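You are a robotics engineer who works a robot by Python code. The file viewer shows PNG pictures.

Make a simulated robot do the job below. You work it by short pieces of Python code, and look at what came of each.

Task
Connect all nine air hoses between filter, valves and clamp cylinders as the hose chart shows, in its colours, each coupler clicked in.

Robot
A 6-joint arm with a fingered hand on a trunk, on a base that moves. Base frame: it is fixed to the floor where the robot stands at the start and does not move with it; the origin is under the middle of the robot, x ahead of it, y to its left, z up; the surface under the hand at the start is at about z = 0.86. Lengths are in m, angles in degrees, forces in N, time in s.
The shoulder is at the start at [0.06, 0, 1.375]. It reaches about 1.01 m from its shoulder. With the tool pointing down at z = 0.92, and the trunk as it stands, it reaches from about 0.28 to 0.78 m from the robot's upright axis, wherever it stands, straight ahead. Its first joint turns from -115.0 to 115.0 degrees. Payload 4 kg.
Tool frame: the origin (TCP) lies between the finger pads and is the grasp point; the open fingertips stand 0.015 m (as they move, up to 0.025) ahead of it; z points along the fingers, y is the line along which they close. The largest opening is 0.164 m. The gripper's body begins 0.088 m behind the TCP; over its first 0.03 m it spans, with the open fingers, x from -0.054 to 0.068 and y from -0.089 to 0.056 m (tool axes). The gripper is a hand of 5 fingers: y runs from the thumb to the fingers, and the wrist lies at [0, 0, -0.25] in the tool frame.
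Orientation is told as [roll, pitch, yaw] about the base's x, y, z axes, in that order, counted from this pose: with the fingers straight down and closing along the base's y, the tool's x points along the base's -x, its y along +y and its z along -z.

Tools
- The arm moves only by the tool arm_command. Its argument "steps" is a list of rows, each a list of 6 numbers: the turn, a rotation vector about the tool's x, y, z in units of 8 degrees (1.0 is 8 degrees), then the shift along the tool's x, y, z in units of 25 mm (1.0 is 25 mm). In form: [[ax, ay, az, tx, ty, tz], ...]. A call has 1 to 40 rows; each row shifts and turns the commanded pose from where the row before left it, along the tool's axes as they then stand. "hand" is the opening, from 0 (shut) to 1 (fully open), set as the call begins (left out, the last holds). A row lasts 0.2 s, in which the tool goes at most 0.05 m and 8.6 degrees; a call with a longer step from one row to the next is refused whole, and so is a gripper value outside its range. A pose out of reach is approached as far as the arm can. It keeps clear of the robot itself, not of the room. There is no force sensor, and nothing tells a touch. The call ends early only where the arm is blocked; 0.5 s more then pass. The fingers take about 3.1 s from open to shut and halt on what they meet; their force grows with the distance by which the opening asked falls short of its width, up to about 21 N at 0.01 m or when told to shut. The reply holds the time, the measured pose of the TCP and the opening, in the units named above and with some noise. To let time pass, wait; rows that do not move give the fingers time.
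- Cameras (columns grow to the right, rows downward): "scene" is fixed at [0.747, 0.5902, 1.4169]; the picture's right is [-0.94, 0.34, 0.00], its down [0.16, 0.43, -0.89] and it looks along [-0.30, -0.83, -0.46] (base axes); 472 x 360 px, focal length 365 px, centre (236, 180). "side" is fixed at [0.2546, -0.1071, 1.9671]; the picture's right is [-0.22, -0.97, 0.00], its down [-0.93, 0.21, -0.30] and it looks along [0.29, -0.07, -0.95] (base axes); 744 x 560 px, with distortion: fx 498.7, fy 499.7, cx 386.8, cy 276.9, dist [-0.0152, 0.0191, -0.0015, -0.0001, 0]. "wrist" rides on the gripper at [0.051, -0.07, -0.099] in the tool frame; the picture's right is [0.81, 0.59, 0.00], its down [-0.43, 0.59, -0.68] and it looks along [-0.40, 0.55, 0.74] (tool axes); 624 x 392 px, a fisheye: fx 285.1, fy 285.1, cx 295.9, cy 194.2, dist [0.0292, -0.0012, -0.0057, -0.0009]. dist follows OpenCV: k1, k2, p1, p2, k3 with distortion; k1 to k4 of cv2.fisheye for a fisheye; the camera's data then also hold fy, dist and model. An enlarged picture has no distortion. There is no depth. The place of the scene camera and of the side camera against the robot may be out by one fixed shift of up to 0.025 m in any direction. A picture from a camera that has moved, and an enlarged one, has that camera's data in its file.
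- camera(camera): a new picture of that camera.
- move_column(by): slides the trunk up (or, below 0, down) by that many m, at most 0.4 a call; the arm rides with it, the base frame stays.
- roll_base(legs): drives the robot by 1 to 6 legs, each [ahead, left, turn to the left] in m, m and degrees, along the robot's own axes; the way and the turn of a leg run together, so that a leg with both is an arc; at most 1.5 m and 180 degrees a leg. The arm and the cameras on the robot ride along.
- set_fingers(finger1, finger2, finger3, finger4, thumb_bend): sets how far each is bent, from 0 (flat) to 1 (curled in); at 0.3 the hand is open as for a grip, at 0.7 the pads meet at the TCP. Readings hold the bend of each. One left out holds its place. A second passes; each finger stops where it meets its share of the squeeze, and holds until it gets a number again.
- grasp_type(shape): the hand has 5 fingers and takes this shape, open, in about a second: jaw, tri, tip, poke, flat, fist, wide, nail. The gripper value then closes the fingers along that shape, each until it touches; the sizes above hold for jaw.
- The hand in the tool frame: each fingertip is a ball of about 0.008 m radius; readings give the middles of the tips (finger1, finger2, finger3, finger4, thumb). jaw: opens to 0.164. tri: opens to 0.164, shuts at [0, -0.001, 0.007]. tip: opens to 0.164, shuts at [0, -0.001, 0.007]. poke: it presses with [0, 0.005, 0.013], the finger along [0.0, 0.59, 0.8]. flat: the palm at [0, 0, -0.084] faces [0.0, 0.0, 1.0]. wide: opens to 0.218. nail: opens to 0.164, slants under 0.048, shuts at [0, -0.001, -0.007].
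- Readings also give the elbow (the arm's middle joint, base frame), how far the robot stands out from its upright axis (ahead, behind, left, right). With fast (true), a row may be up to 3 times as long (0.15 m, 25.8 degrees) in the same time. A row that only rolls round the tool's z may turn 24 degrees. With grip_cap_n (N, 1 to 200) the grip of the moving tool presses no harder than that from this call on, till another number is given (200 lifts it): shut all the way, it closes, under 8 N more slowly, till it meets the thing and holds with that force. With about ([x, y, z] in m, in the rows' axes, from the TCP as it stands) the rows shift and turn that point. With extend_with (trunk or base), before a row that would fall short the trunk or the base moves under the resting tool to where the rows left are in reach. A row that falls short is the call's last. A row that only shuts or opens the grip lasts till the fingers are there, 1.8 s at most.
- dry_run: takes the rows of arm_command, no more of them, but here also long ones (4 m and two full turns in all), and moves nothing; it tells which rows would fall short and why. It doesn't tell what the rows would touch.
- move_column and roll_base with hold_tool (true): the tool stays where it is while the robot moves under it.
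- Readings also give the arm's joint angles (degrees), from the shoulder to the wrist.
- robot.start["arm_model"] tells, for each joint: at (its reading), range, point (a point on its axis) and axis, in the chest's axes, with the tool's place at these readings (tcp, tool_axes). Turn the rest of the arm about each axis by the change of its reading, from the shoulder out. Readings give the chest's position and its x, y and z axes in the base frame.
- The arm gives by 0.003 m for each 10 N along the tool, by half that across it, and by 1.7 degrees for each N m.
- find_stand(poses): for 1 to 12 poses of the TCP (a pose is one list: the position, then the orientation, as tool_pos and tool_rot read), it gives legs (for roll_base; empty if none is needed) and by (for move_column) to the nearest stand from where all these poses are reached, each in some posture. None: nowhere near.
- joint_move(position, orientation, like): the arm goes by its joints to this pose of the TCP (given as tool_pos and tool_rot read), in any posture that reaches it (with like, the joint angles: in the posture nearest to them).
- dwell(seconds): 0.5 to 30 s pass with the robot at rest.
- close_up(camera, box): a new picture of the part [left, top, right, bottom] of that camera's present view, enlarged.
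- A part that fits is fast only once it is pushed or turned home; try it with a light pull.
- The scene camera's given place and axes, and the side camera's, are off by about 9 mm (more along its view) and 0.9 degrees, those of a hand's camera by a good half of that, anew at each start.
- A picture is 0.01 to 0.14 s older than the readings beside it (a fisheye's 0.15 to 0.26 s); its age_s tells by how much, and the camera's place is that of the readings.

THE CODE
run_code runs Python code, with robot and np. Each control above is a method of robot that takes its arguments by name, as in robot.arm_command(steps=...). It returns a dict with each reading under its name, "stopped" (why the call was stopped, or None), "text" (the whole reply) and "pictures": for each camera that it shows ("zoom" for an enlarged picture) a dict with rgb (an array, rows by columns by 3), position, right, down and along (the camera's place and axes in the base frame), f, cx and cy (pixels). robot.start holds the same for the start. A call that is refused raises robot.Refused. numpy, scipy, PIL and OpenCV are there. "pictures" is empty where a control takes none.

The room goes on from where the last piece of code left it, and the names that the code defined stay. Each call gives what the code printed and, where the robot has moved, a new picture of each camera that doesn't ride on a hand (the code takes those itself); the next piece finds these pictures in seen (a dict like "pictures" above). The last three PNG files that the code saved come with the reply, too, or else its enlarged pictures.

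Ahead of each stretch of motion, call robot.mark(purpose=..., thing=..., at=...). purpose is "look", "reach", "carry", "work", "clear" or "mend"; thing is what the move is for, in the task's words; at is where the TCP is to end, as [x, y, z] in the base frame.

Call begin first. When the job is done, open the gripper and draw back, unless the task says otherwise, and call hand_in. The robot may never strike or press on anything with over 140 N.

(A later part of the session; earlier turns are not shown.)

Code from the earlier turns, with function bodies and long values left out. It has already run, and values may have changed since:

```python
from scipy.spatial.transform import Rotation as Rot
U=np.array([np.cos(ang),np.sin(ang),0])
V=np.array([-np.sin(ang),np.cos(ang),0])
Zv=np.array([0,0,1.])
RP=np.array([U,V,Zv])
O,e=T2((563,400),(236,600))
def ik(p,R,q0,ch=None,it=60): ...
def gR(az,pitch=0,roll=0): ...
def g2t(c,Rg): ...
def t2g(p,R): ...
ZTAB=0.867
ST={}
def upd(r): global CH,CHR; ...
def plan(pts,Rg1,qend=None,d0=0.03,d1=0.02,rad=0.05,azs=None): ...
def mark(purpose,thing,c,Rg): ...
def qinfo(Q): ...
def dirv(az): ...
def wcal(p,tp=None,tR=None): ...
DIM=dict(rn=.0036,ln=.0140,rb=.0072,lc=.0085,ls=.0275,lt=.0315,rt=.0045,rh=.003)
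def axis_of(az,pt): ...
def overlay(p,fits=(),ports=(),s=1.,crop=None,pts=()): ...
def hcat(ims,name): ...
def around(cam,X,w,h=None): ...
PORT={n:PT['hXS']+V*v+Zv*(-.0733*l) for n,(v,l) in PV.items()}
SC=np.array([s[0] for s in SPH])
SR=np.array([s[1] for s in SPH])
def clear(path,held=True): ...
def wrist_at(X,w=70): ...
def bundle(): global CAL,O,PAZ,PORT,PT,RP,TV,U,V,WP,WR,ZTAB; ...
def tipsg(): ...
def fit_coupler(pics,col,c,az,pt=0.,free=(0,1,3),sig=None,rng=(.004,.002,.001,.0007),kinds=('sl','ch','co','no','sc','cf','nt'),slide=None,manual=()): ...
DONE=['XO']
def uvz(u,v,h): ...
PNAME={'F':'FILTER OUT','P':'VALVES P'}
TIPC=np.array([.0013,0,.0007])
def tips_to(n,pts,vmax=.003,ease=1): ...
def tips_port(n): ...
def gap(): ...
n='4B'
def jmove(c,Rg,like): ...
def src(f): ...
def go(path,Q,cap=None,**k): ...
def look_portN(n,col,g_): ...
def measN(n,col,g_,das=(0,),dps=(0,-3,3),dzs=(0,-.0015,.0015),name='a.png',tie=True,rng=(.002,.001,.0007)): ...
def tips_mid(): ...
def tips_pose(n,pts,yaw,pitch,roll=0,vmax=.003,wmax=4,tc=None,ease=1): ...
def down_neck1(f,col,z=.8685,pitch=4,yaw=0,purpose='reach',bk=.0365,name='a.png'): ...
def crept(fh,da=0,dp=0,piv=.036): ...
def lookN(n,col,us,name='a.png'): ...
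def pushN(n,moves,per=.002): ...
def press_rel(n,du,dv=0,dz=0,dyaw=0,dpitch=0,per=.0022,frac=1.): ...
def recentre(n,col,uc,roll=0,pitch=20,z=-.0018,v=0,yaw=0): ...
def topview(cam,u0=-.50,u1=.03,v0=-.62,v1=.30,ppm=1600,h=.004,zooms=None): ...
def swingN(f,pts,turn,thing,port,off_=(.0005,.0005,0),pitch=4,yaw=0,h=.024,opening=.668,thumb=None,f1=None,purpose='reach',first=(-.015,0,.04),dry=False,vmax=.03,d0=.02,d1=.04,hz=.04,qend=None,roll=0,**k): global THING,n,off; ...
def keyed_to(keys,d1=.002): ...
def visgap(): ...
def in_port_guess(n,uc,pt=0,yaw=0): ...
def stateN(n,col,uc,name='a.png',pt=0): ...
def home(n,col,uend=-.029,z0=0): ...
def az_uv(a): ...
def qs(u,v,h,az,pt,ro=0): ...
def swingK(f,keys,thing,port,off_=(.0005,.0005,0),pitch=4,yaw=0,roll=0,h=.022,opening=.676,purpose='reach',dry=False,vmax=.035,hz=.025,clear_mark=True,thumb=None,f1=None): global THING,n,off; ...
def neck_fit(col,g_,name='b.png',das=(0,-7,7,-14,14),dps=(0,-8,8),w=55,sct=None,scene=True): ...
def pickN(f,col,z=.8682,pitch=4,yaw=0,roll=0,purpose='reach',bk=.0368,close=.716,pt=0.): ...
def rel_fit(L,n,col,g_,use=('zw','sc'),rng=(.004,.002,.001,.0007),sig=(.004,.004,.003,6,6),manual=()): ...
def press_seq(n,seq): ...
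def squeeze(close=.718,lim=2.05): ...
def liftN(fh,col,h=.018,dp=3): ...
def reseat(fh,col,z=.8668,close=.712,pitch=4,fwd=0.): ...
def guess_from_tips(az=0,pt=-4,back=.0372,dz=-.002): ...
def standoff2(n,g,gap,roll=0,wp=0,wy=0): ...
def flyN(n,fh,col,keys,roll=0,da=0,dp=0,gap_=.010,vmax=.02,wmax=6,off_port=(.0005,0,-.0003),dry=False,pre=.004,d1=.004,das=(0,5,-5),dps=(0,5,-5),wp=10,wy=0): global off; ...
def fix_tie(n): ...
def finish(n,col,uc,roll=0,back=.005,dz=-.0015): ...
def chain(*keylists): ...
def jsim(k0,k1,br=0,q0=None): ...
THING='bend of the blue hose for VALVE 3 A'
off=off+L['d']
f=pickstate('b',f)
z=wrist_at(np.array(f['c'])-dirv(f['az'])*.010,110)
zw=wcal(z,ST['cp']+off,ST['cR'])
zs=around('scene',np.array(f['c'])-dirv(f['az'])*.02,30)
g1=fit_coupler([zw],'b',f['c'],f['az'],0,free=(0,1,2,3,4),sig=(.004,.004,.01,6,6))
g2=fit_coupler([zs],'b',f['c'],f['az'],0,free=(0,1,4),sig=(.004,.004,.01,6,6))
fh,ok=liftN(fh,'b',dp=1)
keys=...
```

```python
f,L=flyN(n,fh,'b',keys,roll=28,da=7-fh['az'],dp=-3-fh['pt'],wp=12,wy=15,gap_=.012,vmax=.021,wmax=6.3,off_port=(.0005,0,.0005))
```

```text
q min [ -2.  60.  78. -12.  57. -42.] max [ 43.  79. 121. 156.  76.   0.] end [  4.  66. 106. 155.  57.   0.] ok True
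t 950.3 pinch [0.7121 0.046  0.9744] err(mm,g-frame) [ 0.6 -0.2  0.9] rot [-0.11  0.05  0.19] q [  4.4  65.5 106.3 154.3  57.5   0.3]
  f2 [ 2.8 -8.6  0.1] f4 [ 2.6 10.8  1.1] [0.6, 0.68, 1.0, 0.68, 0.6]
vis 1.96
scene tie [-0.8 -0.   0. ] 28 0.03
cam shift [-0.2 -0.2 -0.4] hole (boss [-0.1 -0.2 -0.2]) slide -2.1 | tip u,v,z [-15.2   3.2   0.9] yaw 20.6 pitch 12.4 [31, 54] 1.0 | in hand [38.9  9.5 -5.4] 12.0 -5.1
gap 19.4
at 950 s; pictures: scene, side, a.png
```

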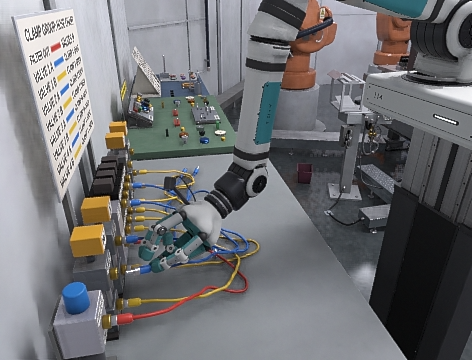

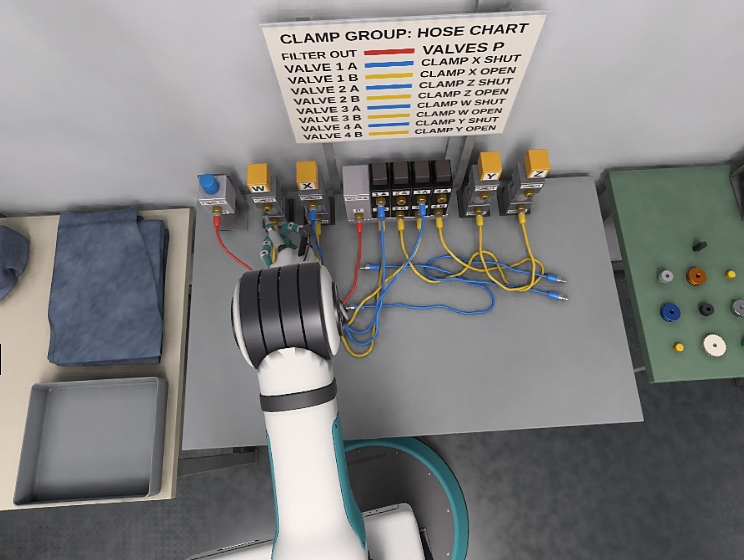

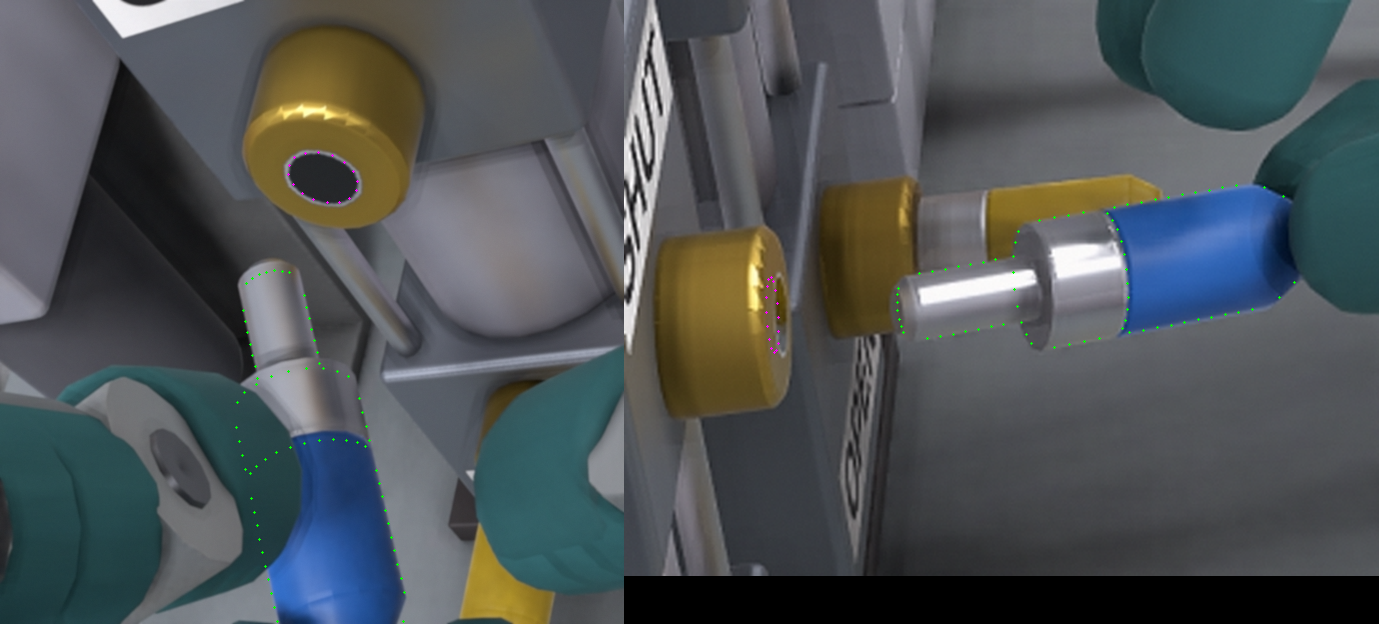

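```python
def aimR(n,f,L,col,gap=.005,dyaw=0,dpitch=0,droll=0,bias=(0,0),vmax=.007,dry=False,**k):
    global off
    cc,Rg=t2g(ST['cp'],ST['cR']); ax=axis_of(f['az'],f['pt']); tip=f['c']+ax*DIM['ln']; tipc=tip-L['d']-off
    dR=Rot.from_rotvec(Zv*np.radians(dyaw)).as_matrix()@Rot.from_rotvec(-V*np.radians(dpitch)).as_matrix()@Rot.from_rotvec(ax*np.radians(droll)).as_matrix()
    goal=tipc+(PORT[n]-U*gap+V*bias[0]+Zv*bias[1]-tip); c1,Rg1=goal+dR@(cc-tipc),dR@Rg
    path,Q=plan([c1-U*min(.003,max(0,(c1-cc)@U*.5)),c1],Rg1,d0=0,d1=.001,rad=.003); qinfo(Q)
    if dry: clear(path); print(Rot.from_matrix(Rg1).as_euler('ZYX',degrees=True)*[1,-1,1]-[PAZ,0,0]); return
    mark('work',THING+', into '+PNAME[n],c1+U*.025,Rg1); go(path,Q,vmax=vmax,wmax=3.5,ease=1); tipsg()
    off=off+L['d']; L['d']=np.zeros(3)
    return measN(n,col,f['g'],tie=False,**k)
fix_tie(n)
aimR(n,f,L,'b',gap=.005,dyaw=-7,dpitch=-5,droll=6,dry=True)
```

```text
q min [  3.  64. 106. 154.  52.   0.] max [  4.  66. 106. 157.  57.  11.] end [  3.  64. 106. 157.  52.  11.] ok True
max u (mm) [-27. -26. -25. -24. -24. -23. -22. -21. -20. -19. -18.] worst -18
min h (mm) [87. 87. 88. 88. 88. 88. 88. 88. 89. 89. 89.] worst 87
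nose pitch [11, 11, 10, 9, 9, 8, 7, 6, 5, 5, 5]
[ 0.4084  4.9483 36.2008]
at 950 s; pictures: none, as the robot has not moved
```

```python
f,L=aimR(n,f,L,'b',gap=.005,dyaw=-8,dpitch=-5,droll=6,das=(0,3,6),rng=(.003,.002,.001,.0007)); print('vis %.2f'%visgap())
```

```text
q min [  3.  64. 106. 154.  52.   0.] max [  4.  66. 106. 159.  57.  10.] end [  3.  64. 106. 159.  52.  10.] ok True
t 951.5 pinch [0.7198 0.0502 0.9775] err(mm,g-frame) [0.5 1.  0. ] rot [-0.02  0.36 -0.01] q [  2.5  63.4 106.3 158.4  51.9  10.2]
  f2 [ 2.8 -8.6  0.1] f4 [ 2.6 10.8  1.1] [0.6, 0.68, 1.0, 0.68, 0.6]
cam shift [-0.6 -0.8 -1.2] hole (boss [-0.  -1.2 -1.1]) slide -0.2 | tip u,v,z [-5.1  0.1 -0.2] yaw 13.1 pitch 8.2 [46, 51] 0.98 | in hand [39.5 10.6 -5.1] 13.1 -5.2
gap 19.4
vis 1.85
at 952 s; pictures: scene, side, a.png
```

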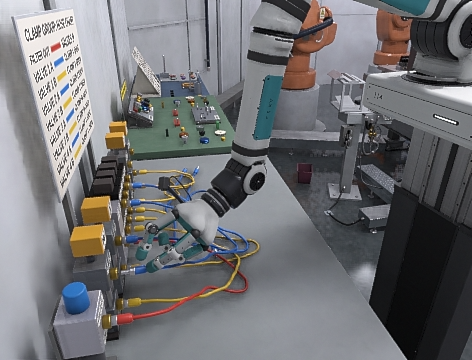

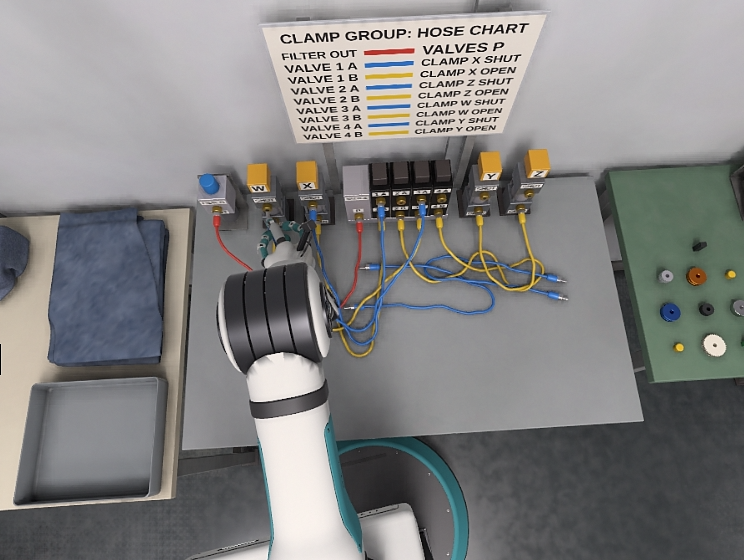

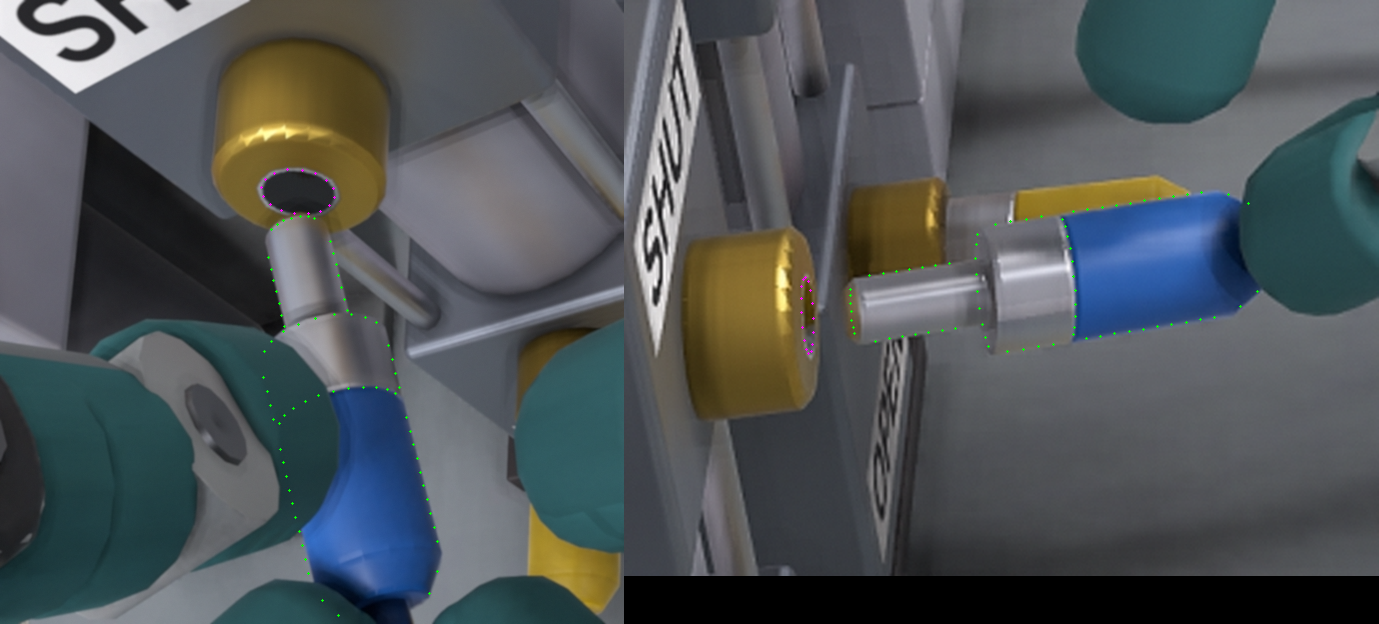

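```python
off=off+L['d']; L['d']=np.zeros(3)
tips_port(n)
press_seq(n,[(2.4,-.1,.2,0,0),(2.8,0,0,0,0),(2.8,.3,.2,0,0)])
z1=wrist_at(PORT[n]-U*.02,125); z2=around('scene',PORT[n]-U*.02,55)
hcat([overlay(z1,s=1),overlay(z2,s=1.5)],'a.png'); print('gap %.1f'%gap())
```

```text
tips mid (reading) [-55.5 -12.2  -4.7] f2 [-54.9 -19.8 -10.8] f4 [-56.   -4.7   1.4]
t 952.6 pinch [0.7258 0.0486 0.9774] err(mm,g-frame) [-1.4  0.1  0.2] rot [-0.02  0.41  0.07] q [  2.6  63.6 105.  157.9  51.   10.7]
  f2 [ 2.8 -8.6  0.1] f4 [ 2.6 10.8  1.1] [0.6, 0.68, 1.0, 0.68, 0.6]
   tips mid (reading) [-49.3 -12.8  -4.8] f2 [-48.7 -20.3 -10.9] f4 [-49.8  -5.3   1.3]
gap 19.4
at 953 s; pictures: scene, side, a.png
```

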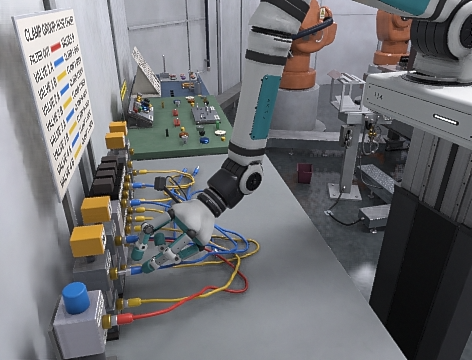

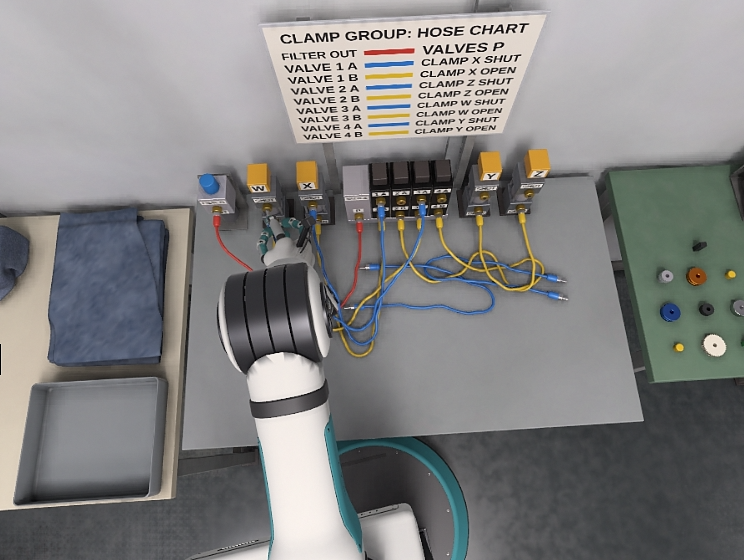

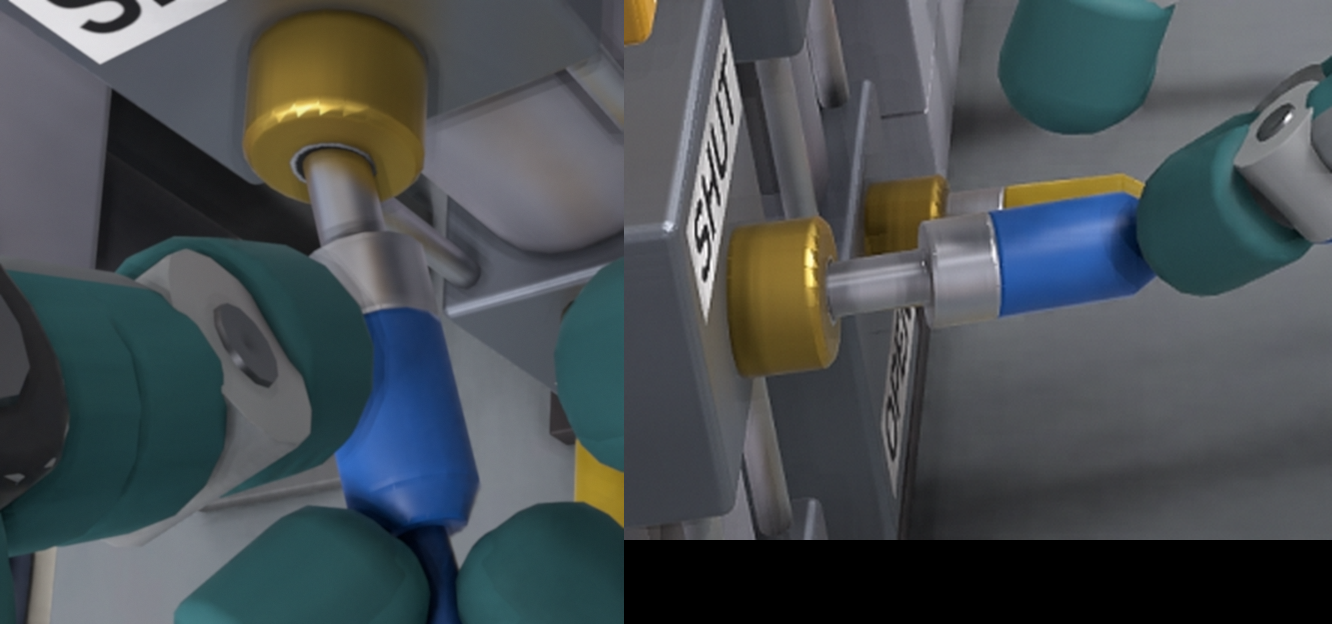

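```python
press_seq(n,[(1.4,1.6,1.,0,0),(1.4,3,1.9,.5,1),(1.6,3.4,2.1,.7,1),(2,3.1,1.9,.7,1),(2,.4,.3,0,1)])
u=lookN(n,'b',(-.005,-.007,-.009,-.011)); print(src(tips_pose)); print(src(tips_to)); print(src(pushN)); print(TIPC)
```

```text
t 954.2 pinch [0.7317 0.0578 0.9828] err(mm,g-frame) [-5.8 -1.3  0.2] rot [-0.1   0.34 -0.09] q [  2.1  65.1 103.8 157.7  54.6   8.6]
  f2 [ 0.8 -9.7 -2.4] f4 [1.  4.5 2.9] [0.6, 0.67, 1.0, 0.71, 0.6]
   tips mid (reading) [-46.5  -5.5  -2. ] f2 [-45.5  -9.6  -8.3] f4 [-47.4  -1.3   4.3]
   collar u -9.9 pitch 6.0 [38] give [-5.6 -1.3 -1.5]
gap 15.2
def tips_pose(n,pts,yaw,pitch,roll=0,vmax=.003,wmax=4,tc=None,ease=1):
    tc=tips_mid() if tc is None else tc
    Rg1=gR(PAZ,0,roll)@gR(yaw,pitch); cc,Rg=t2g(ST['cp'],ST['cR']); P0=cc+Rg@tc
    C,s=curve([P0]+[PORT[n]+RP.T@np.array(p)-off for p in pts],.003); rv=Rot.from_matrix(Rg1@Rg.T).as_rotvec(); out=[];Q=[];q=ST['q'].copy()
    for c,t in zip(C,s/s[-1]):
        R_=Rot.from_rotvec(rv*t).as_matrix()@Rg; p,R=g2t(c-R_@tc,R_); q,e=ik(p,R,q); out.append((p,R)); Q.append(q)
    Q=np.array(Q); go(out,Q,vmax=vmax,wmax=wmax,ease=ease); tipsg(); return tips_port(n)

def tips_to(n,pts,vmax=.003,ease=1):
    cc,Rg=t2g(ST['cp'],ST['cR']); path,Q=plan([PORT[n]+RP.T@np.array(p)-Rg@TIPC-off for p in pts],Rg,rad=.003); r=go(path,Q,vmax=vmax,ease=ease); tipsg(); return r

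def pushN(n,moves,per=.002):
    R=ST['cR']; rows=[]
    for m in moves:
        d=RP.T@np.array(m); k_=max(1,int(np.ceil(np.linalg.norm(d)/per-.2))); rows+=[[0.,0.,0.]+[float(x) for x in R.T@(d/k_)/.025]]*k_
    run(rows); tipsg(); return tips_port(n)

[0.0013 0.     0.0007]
at 954 s; pictures: scene, side, a.png
```

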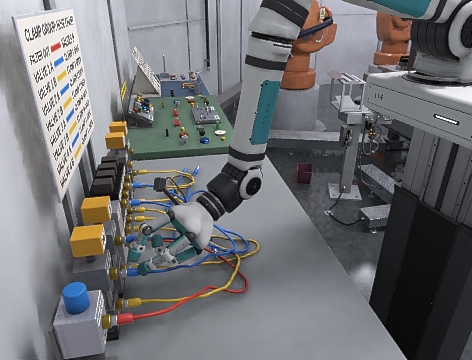

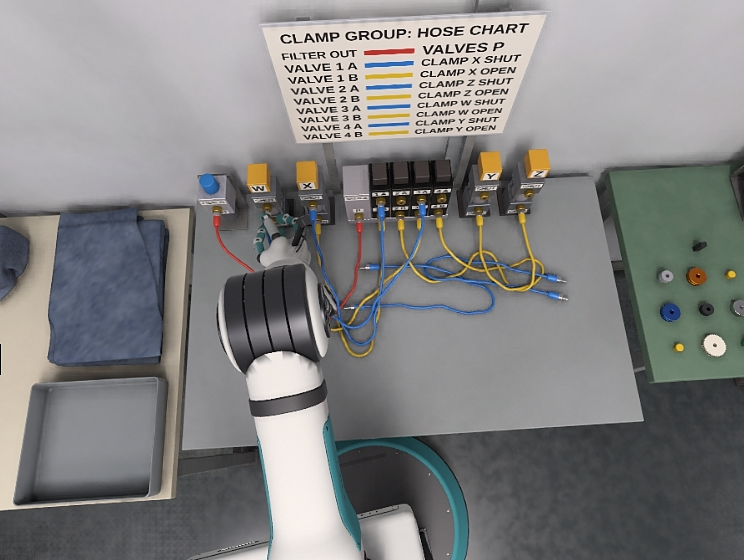

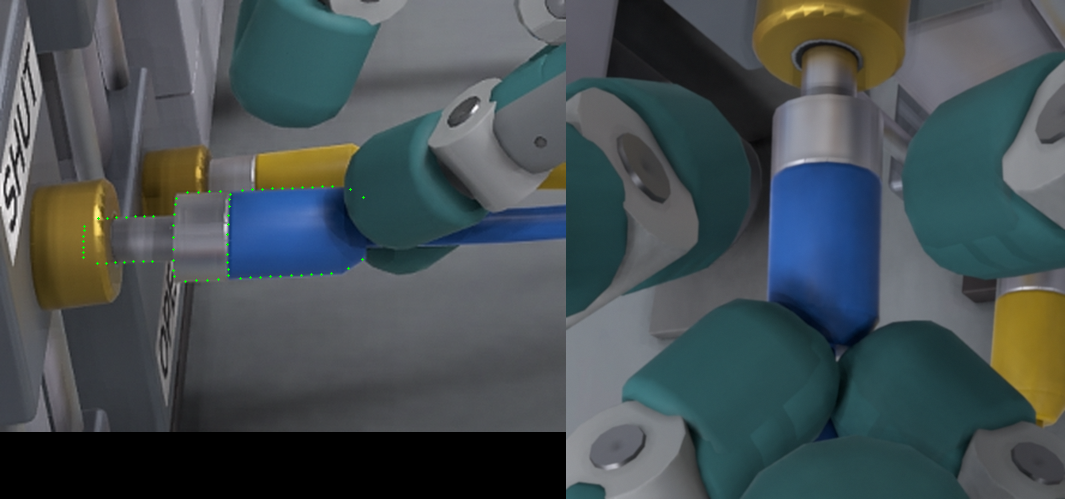

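```python
robot.mark(purpose='mend',thing=THING+', fresh grip at '+PNAME[n],at=[float(x) for x in ST['cp']-U*.007])
pushN(n,[(-.007,0,0)],per=.003)
upd(robot.set_fingers(finger2=.664,finger4=.664)); tipsg()
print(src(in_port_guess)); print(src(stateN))
z1=wrist_at(PORT[n]-U*.025,125); z2=around('scene',PORT[n]-U*.025,60)
hcat([overlay(z1,s=1),overlay(z2,s=1.5)],'a.png')
```

```text
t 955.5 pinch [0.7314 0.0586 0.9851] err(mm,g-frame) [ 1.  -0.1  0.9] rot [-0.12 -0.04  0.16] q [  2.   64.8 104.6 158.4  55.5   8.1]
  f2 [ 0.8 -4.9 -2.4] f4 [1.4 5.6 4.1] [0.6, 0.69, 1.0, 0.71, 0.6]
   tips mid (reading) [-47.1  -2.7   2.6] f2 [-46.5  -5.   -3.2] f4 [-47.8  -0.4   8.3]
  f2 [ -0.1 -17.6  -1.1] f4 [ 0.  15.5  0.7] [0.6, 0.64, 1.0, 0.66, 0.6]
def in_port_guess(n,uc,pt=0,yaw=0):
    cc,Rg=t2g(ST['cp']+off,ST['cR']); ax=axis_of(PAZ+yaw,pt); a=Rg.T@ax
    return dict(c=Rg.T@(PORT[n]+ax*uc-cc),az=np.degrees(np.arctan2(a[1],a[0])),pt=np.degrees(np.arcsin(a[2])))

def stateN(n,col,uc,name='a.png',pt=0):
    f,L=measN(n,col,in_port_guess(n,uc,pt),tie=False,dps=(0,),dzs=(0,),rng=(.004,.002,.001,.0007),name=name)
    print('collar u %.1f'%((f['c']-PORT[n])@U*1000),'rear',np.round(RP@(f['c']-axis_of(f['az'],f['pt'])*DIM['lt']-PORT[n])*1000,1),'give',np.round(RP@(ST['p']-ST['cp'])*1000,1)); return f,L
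at 957 s; pictures: scene, side, a.png
```

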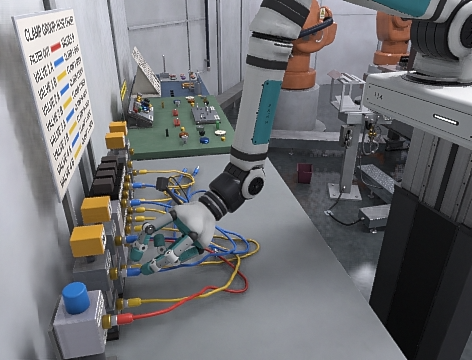

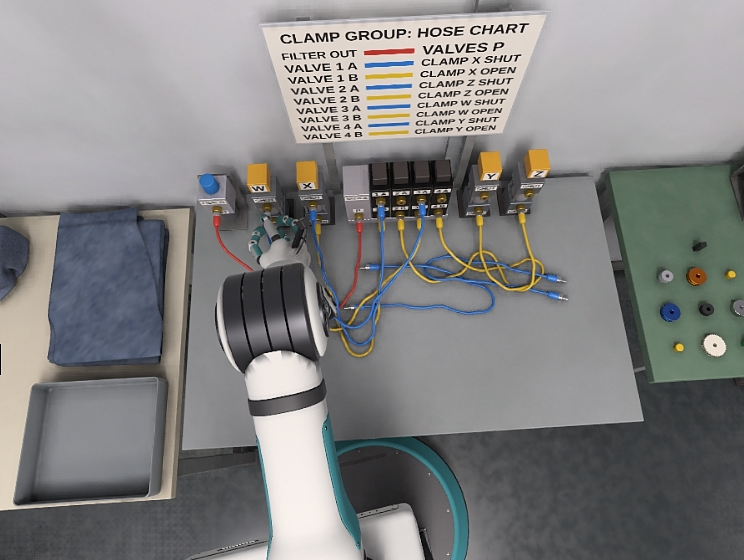

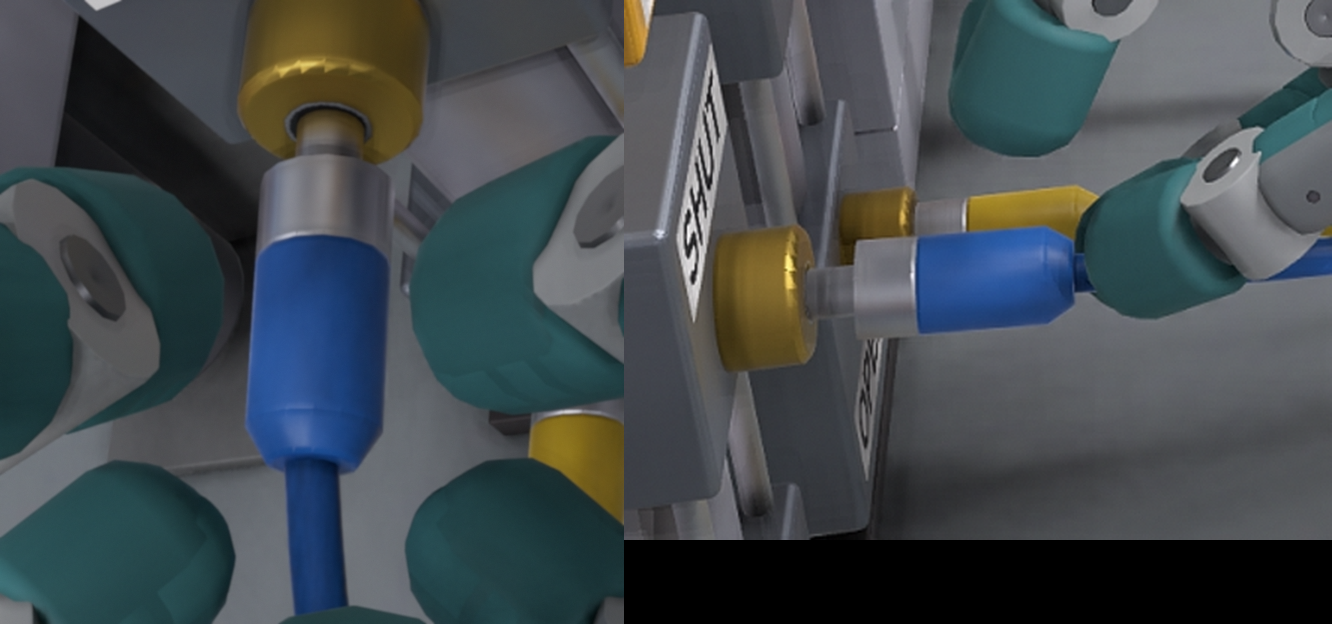

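```python
f,L=stateN(n,'b',-.0065,pt=2)
for ro,yw in [(36,0),(36,3),(40,0),(40,3),(45,0),(50,0),(45,3),(55,0)]:
    Rg1=gR(PAZ,0,ro)@gR(yw,20); out=[]
    for uu in (-.046,-.028):
        p,R=g2t(PORT[n]+U*uu-Rg1@TIPC,Rg1); q,e=ik(p,R,ST['q'].copy()); out.append(np.round(q).astype(int))
    X=SC@R.T+p; P_=(X-O)@RP.T; h=X[:,2]-ZTAB
    dX=np.sqrt((P_[:,1]-0)**2+(h-.1225)**2)-SR; k=P_[:,0]>-.12
    print(ro,yw,out,'max u %.0f'%((P_[:,0]+SR).max()*1000),'dist to XS axis %.0f'%(dX[k].min()*1000),'min h %.0f'%((h-SR).min()*1000))
```

```text
cam shift [ 0.7 -0.2  0.3] hole (boss [ 0.4 -0.4  0.1]) slide -1.5 | tip u,v,z [8.  0.3 0.2] yaw 0.8 pitch 3.9 [47, 49] 0.92 | in hand [41.2 -2.5 -7.1] -3.4 -3.8
gap 33.2
collar u -6.9 rear [-39.2  -0.3  -3. ] give [ 0.7 -0.3  0.9]
36 0 [array([ -5,  69, 104, 182,  66,   2]), array([ -5,  70, 101, 181,  63,   2])] max u -8 dist to XS axis 35 min h 86
36 3 [array([ -4,  70, 103, 178,  68,   2]), array([ -3,  71, 100, 177,  65,   2])] max u -6 dist to XS axis 34 min h 84
40 0 [array([ -5,  70, 104, 180,  67,   6]), array([ -4,  70, 101, 179,  64,   6])] max u -8 dist to XS axis 30 min h 82
40 3 [array([ -3,  71, 103, 176,  69,   6]), array([ -3,  72, 100, 175,  67,   6])] max u -6 dist to XS axis 29 min h 81
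45 0 [array([ -4,  71, 103, 177,  69,  12]), array([ -3,  71, 100, 177,  66,  12])] max u -8 dist to XS axis 25 min h 79
50 0 [array([ -3,  72, 103, 175,  70,  17]), array([ -2,  72, 100, 175,  68,  17])] max u -8 dist to XS axis 20 min h 75
45 3 [array([ -3,  72, 102, 174,  71,  11]), array([ -2,  73,  99, 173,  69,  12])] max u -6 dist to XS axis 24 min h 77
55 0 [array([ -2,  73, 102, 173,  72,  22]), array([ -2,  73,  99, 173,  70,  22])] max u -8 dist to XS axis 16 min h 72
at 957 s; pictures: a.png
```

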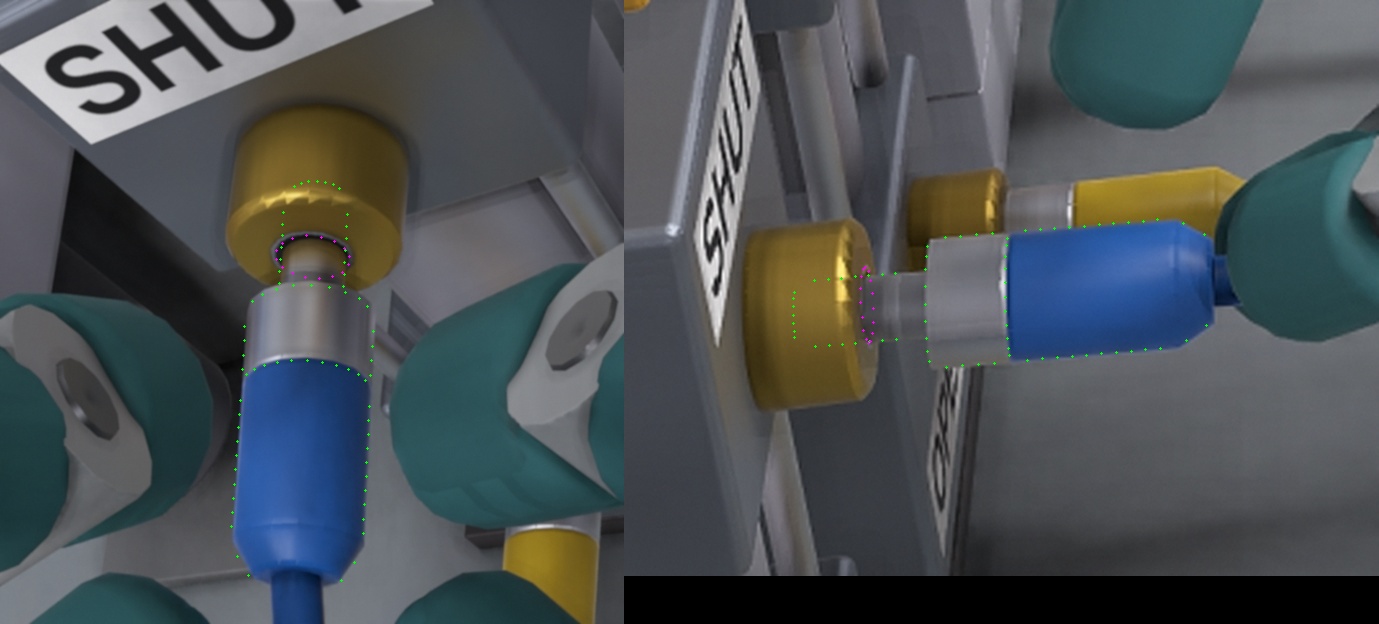

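```python
cc,Rg=t2g(ST['cp'],ST['cR']); print(RP@(cc-O),cc[2]-ZTAB,Rot.from_matrix(Rg).as_euler('ZYX',degrees=True)*[1,-1,1],Rg[:,2]@RP.T)
ku=[(-.052,.088,.142,-7,8,36),(-.075,.085,.195,-3,2,30)]
path,Q,ix=keyed_to(ku); qinfo(Q); clear(path,False)
kb=(-.07,.10,.195,PAZ,8)
q1=jsim(None,kb,1,q0=Q[-1])
```

```text
[-0.049   0.098   0.0007] 0.1232677253708806 [-8.2158  8.9479 36.179 ] [-0.112  -0.593   0.7974]
q min [  2.  48. 104. 148.  41.   8.] max [  4.  65. 115. 158.  55.  11.] end [  4.  48. 115. 148.  41.  11.] ok True
max u (mm) [-18. -19. -21. -23. -25. -28. -30. -33. -35. -38. -41.] worst -18
min h (mm) [ 93. 100. 107. 115. 123. 131. 140. 149. 158. 166. 174.] worst 93
nose pitch [9, 9, 8, 8, 7, 7, 6, 5, 4, 3, 2]
[  4.  48. 115. 148.  41.  11.] [-12.  49. 113.  29. -40. 134.]
max u (mm) [ -41.  -75.  -93. -104. -112. -113. -109. -101.  -86.  -59.  -39.] worst -39
min h (mm) [174. 142. 115.  96.  85.  83.  89. 100. 121. 149. 184.] worst 83
nose pitch [2, -9, -19, -26, -31, -31, -27, -20, -11, -1, 8]
[[-0.075  0.085  0.195]
 [-0.123  0.108  0.155]
 [-0.165  0.106  0.123]
 [-0.19   0.086  0.102]
 [-0.193  0.059  0.094]
 [-0.175  0.037  0.101]
 [-0.14   0.032  0.121]
 [-0.1    0.051  0.153]
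 [-0.066  0.096  0.194]]
at 957 s; pictures: none, as the robot has not moved
```

```python
ku=[(-.052,.088,.142,-7,8,36),(-.075,.085,.215,-3,2,30)]; kb=(-.07,.10,.215,PAZ,8)
mark('reach',THING+', to press it home',PORT[n]-U*.047,gR(PAZ,20))
path,Q,ix=keyed_to(ku); q1=jsim(None,kb,1,q0=Q[-1]); go(path,Q,vmax=.025,wmax=6,ease=2)
r=jmove(uvz(*kb[:3]),gR(*kb[3:]),q1)
path,Q,ix=keyed_to([(-.056,.10,.17,PAZ,18),(-.0495,.10,.140,PAZ,20)]); qinfo(Q); go(path,Q,vmax=.02,wmax=6,ease=2); tipsg()
off=np.array([.0005,0,-.0003])
f,L=stateN(n,'b',-.0068,pt=3.5)
```

```text
[  4.  45. 116. 147.  40.  13.] [-12.  45. 115.  30. -38. 132.]
max u (mm) [ -41.  -74.  -92. -102. -109. -111. -107. -101.  -86.  -60.  -41.] worst -41
min h (mm) [194. 163. 138. 120. 110. 108. 115. 126. 146. 174. 209.] worst 108
nose pitch [2, -8, -18, -25, -29, -29, -26, -19, -11, -1, 8]
[[-0.075  0.085  0.215]
 [-0.121  0.107  0.177]
 [-0.16   0.105  0.146]
 [-0.184  0.086  0.126]
 [-0.187  0.061  0.119]
 [-0.17   0.041  0.126]
 [-0.138  0.037  0.147]
 [-0.1    0.054  0.178]
 [-0.069  0.096  0.219]]
t 958.3 pinch [0.701  0.0515 1.0765] err(mm,g-frame) [-1.9  0.8  0.2] rot [ 0.06 -0.21 -0.  ] q [  3.5  45.1 116.4 148.2  40.3  12.4]
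t 962.5 None err [-0.1  0.6  0.3] [ 0.07 -0.    0.03] [-12.6  45.3 115.   30.  -38.2 132.4] [0.0018 0.0017 1.3712]
q min [-13.  45. 105.  24. -58. 132.] max [-12.  64. 115.  30. -38. 139.] end [-13.  64. 105.  24. -58. 139.] ok True
t 963.8 pinch [0.7314 0.0621 1.0005] err(mm,g-frame) [ 0.6  0.8 -0.7] rot [ 0.13  0.   -0.02] q [-12.9  63.8 105.6  24.4 -58.4 139.5]
  f2 [ -0.1 -14.4   0.1] f4 [ 0.  15.5  0.7] [0.6, 0.66, 1.0, 0.66, 0.6]
cam shift [ 0.1 -0.3  0.1] boss (boss [ 0.1 -0.3  0.1]) slide -0.4 | tip u,v,z [8.  0.1 0.1] yaw 1.1 pitch 4.0 [43, 54] 0.97 | in hand [ 33.2  -0.1 -31.5] 1.1 -16.0
gap 29.9
collar u -6.9 rear [-39.2  -0.9  -3.2] give [ 0.8  0.8 -0.5]
at 964 s; pictures: scene, side, a.png
```

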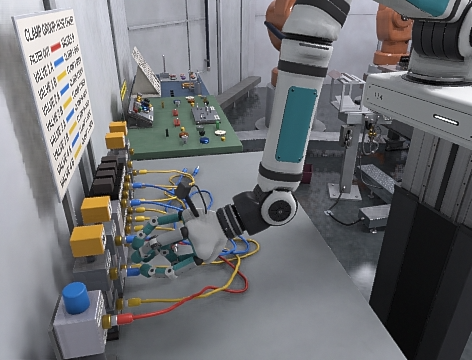

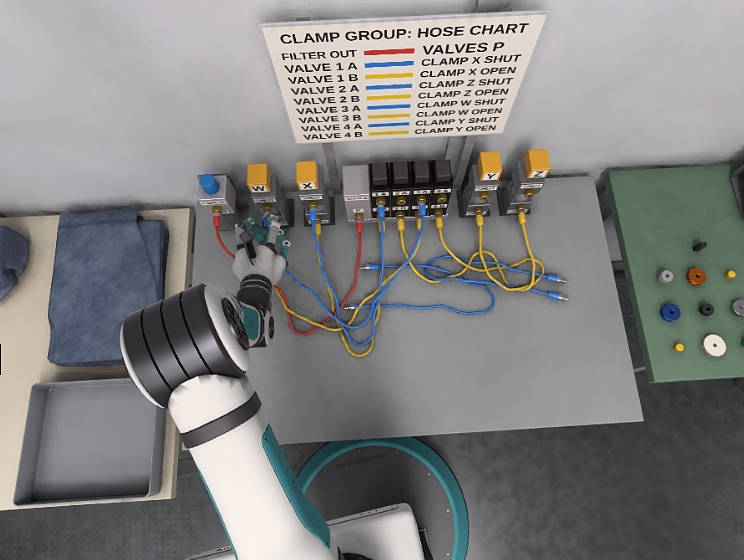

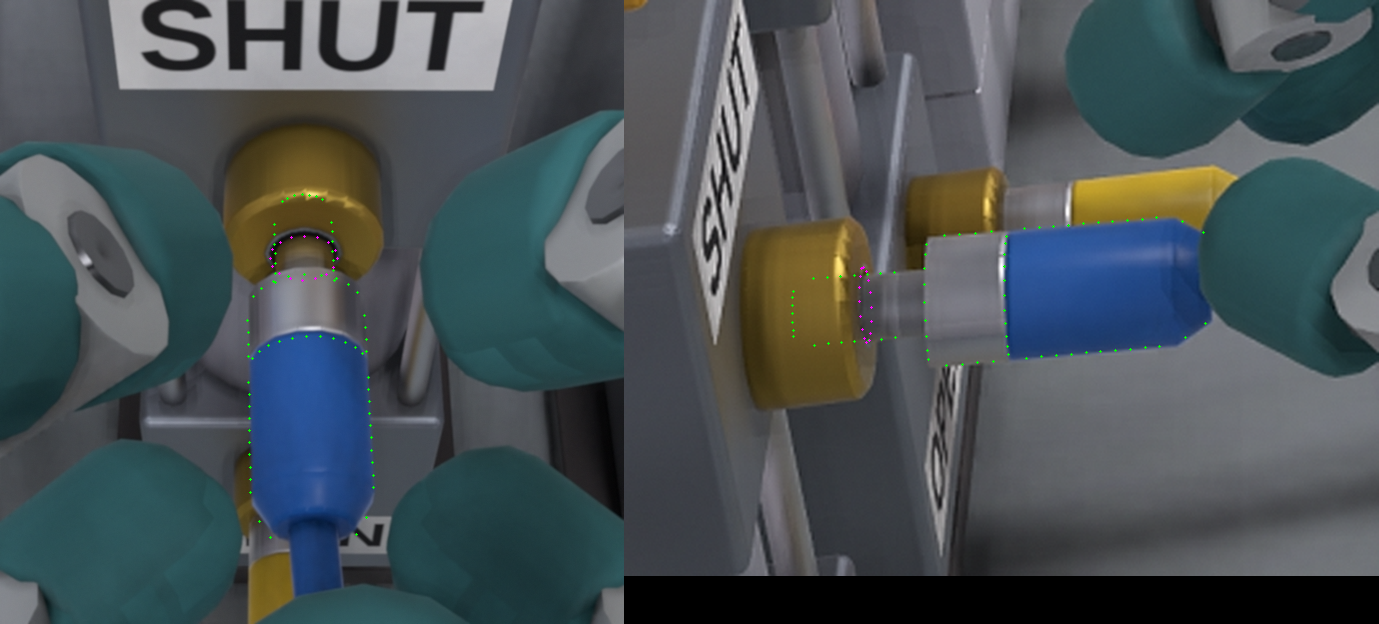

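```python
off=off+L['d']; uc=-.0069
robot.mark(purpose='work',thing=THING+', into '+PNAME[n],at=[float(x) for x in PORT[n]-U*.03])
m=tips_pose(n,[(-.048,-.001,.006),(uc-.0398,-.001,-.004)],0,20,0,vmax=.006,wmax=6,tc=TIPC)
upd(robot.set_fingers(finger2=.70,finger4=.70)); tipsg(); m=tips_port(n)
u=lookN(n,'b',(uc,uc-.002,uc+.002),'c.png')
if abs(u-uc)<.0015 and abs(m[1]+.001)<.002 and -.0055<m[2]<-.001 and 18<gap()<21.5: print(home(n,'b',uend=-.0275,z0=-.0008))
```

```text
t 965.1 pinch [0.731  0.0613 0.9779] err(mm,g-frame) [-0.9  0.8 -0.4] rot [ 0.13  0.   -0.02] q [-12.7  67.2 103.   23.9 -59.1 140. ]
  f2 [ -0.1 -14.4   0.1] f4 [ 0.  15.5  0.7] [0.6, 0.66, 1.0, 0.66, 0.6]
   tips mid (reading) [-49.1   0.6  -5.3] f2 [-49.  -14.3  -5.6] f4 [-49.1  15.6  -5. ]
  f2 [ 0.8 -9.8  0.7] f4 [0.8 9.5 1.4] [0.6, 0.68, 1.0, 0.69, 0.6]
   tips mid (reading) [-48.8  -0.1  -3.2] f2 [-48.7  -9.8  -3.5] f4 [-48.8   9.5  -2.8]
   collar u -7.3 pitch 2.9 [31] give [-0.8  0.8  0.5]
gap 19.3
t 967.9 pinch [0.7419 0.0602 0.9801] err(mm,g-frame) [-9.3  0.6  0.2] rot [0.06 0.49 0.19] q [-12.1  67.2 101.1  23.9 -56.6 139.1]
  f2 [  3.3 -11.1   1.8] f4 [1.2 7.3 3.1] [0.6, 0.68, 1.0, 0.7, 0.6]
   tips mid (reading) [-36.7  -1.1  -0.4] f2 [-35.5 -10.3  -0.7] f4 [-37.9   8.   -0.2]
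   collar u -0.1 pitch -0.9 [29] give [-8.8  0.6 -2.9]
gap 18.5
WS sleeve front -9.05 boss front -0.08 -> 8.98 [8.97 8.98]
t 969.3 pinch [0.7355 0.0609 0.9824] err(mm,g-frame) [ 1.5  0.2 -0.8] rot [ 0.22  0.03 -0.05] q [-12.6  66.8 102.9  24.  -58.7 139.8]
  f2 [  2.9 -10.4   1.3] f4 [ 2.5 11.2  0.7] [0.6, 0.68, 1.0, 0.68, 0.6]
   tips mid (reading) [-42.2   0.8   0.7] f2 [-42.1 -10.    1.1] f4 [-42.3  11.6   0.4]
   collar u 0.1 pitch -0.5 [33] give [ 1.7  0.2 -0.2]
WS sleeve front -8.97 boss front -0.05 -> 8.92 [8.92]
SEATED 8.918975534438825
True
at 969 s; pictures: scene, side, c.png, b.png, a.png
```

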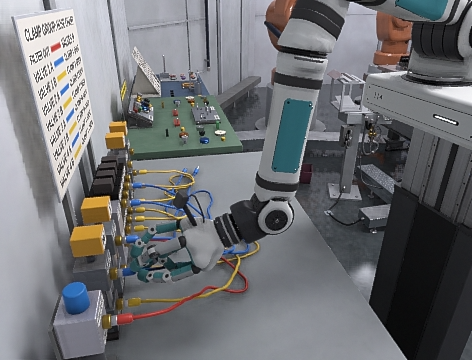

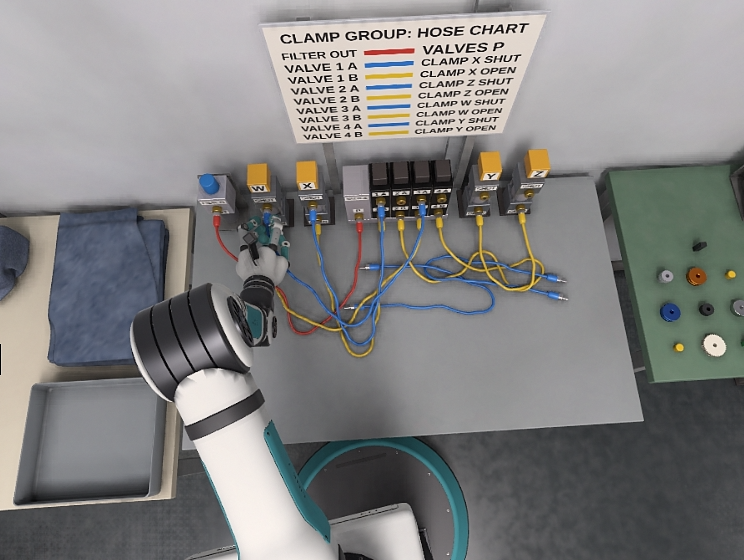

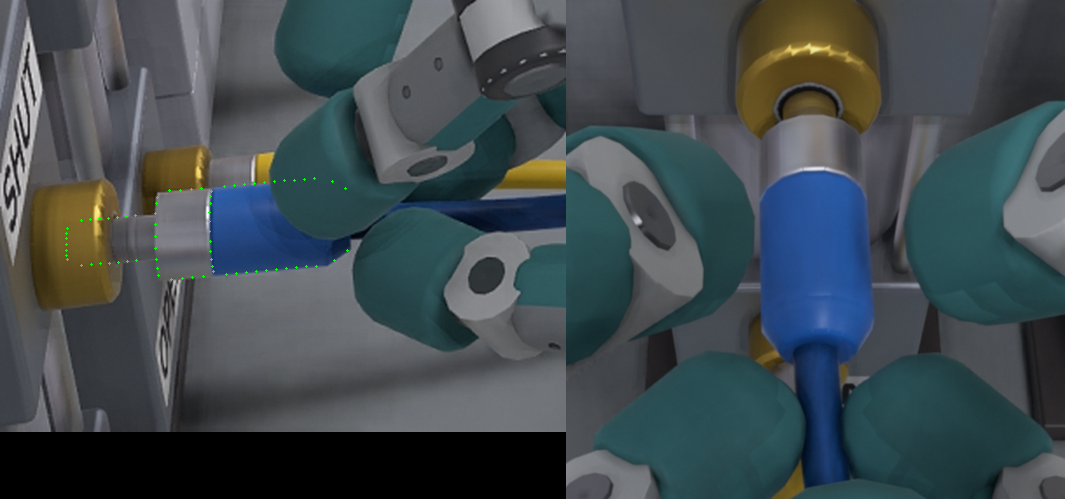

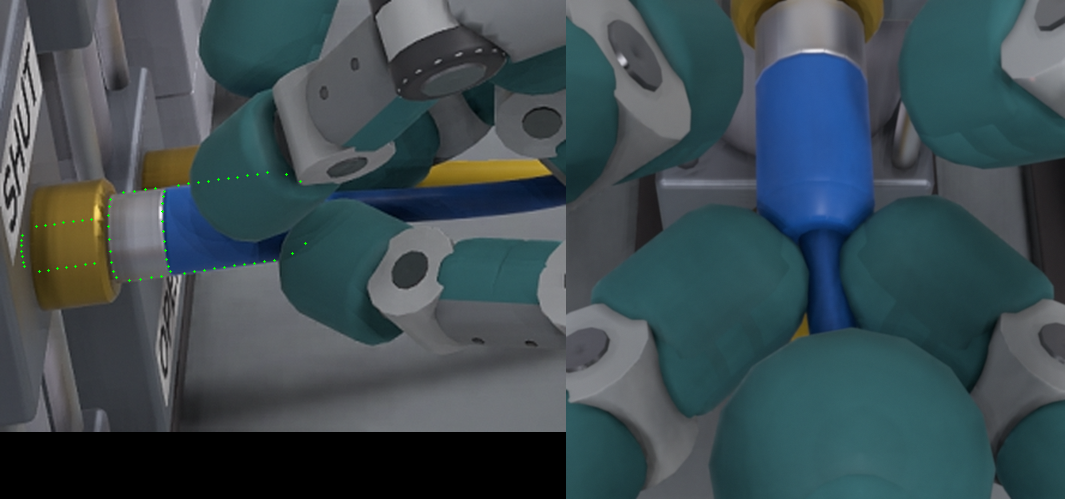

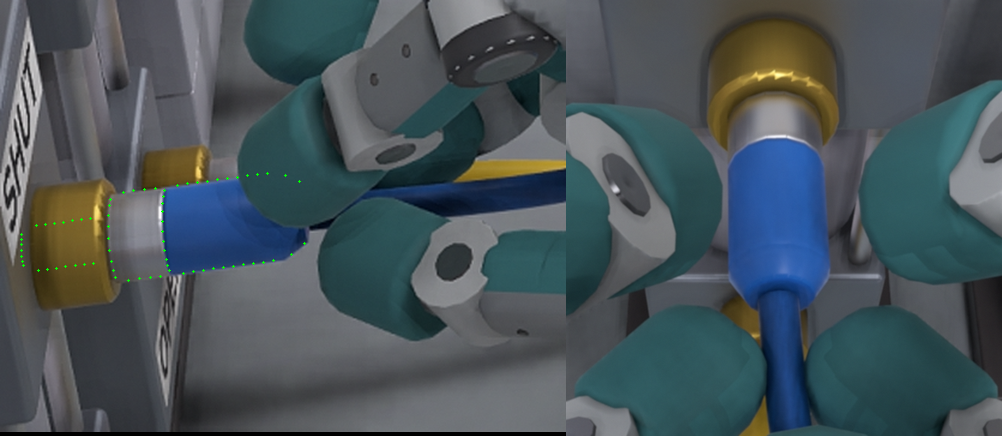

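```python
DONE.append('WS')
topview('side',-.33,.02,-.65,-.02,2200).save('a.png')
hcat([overlay(around('side',uvz(-.125,-.29,.01),42),s=1),overlay(around('side',uvz(-.14,-.45,.01),50),s=1)],'b.png')
hcat([overlay(around('scene',uvz(-.125,-.29,.01),40),s=1.5),overlay(around('scene',uvz(-.14,-.45,.01),36),s=1.5)],'c.png')
```

```text
at 969 s; pictures: a.png, b.png, c.png
```

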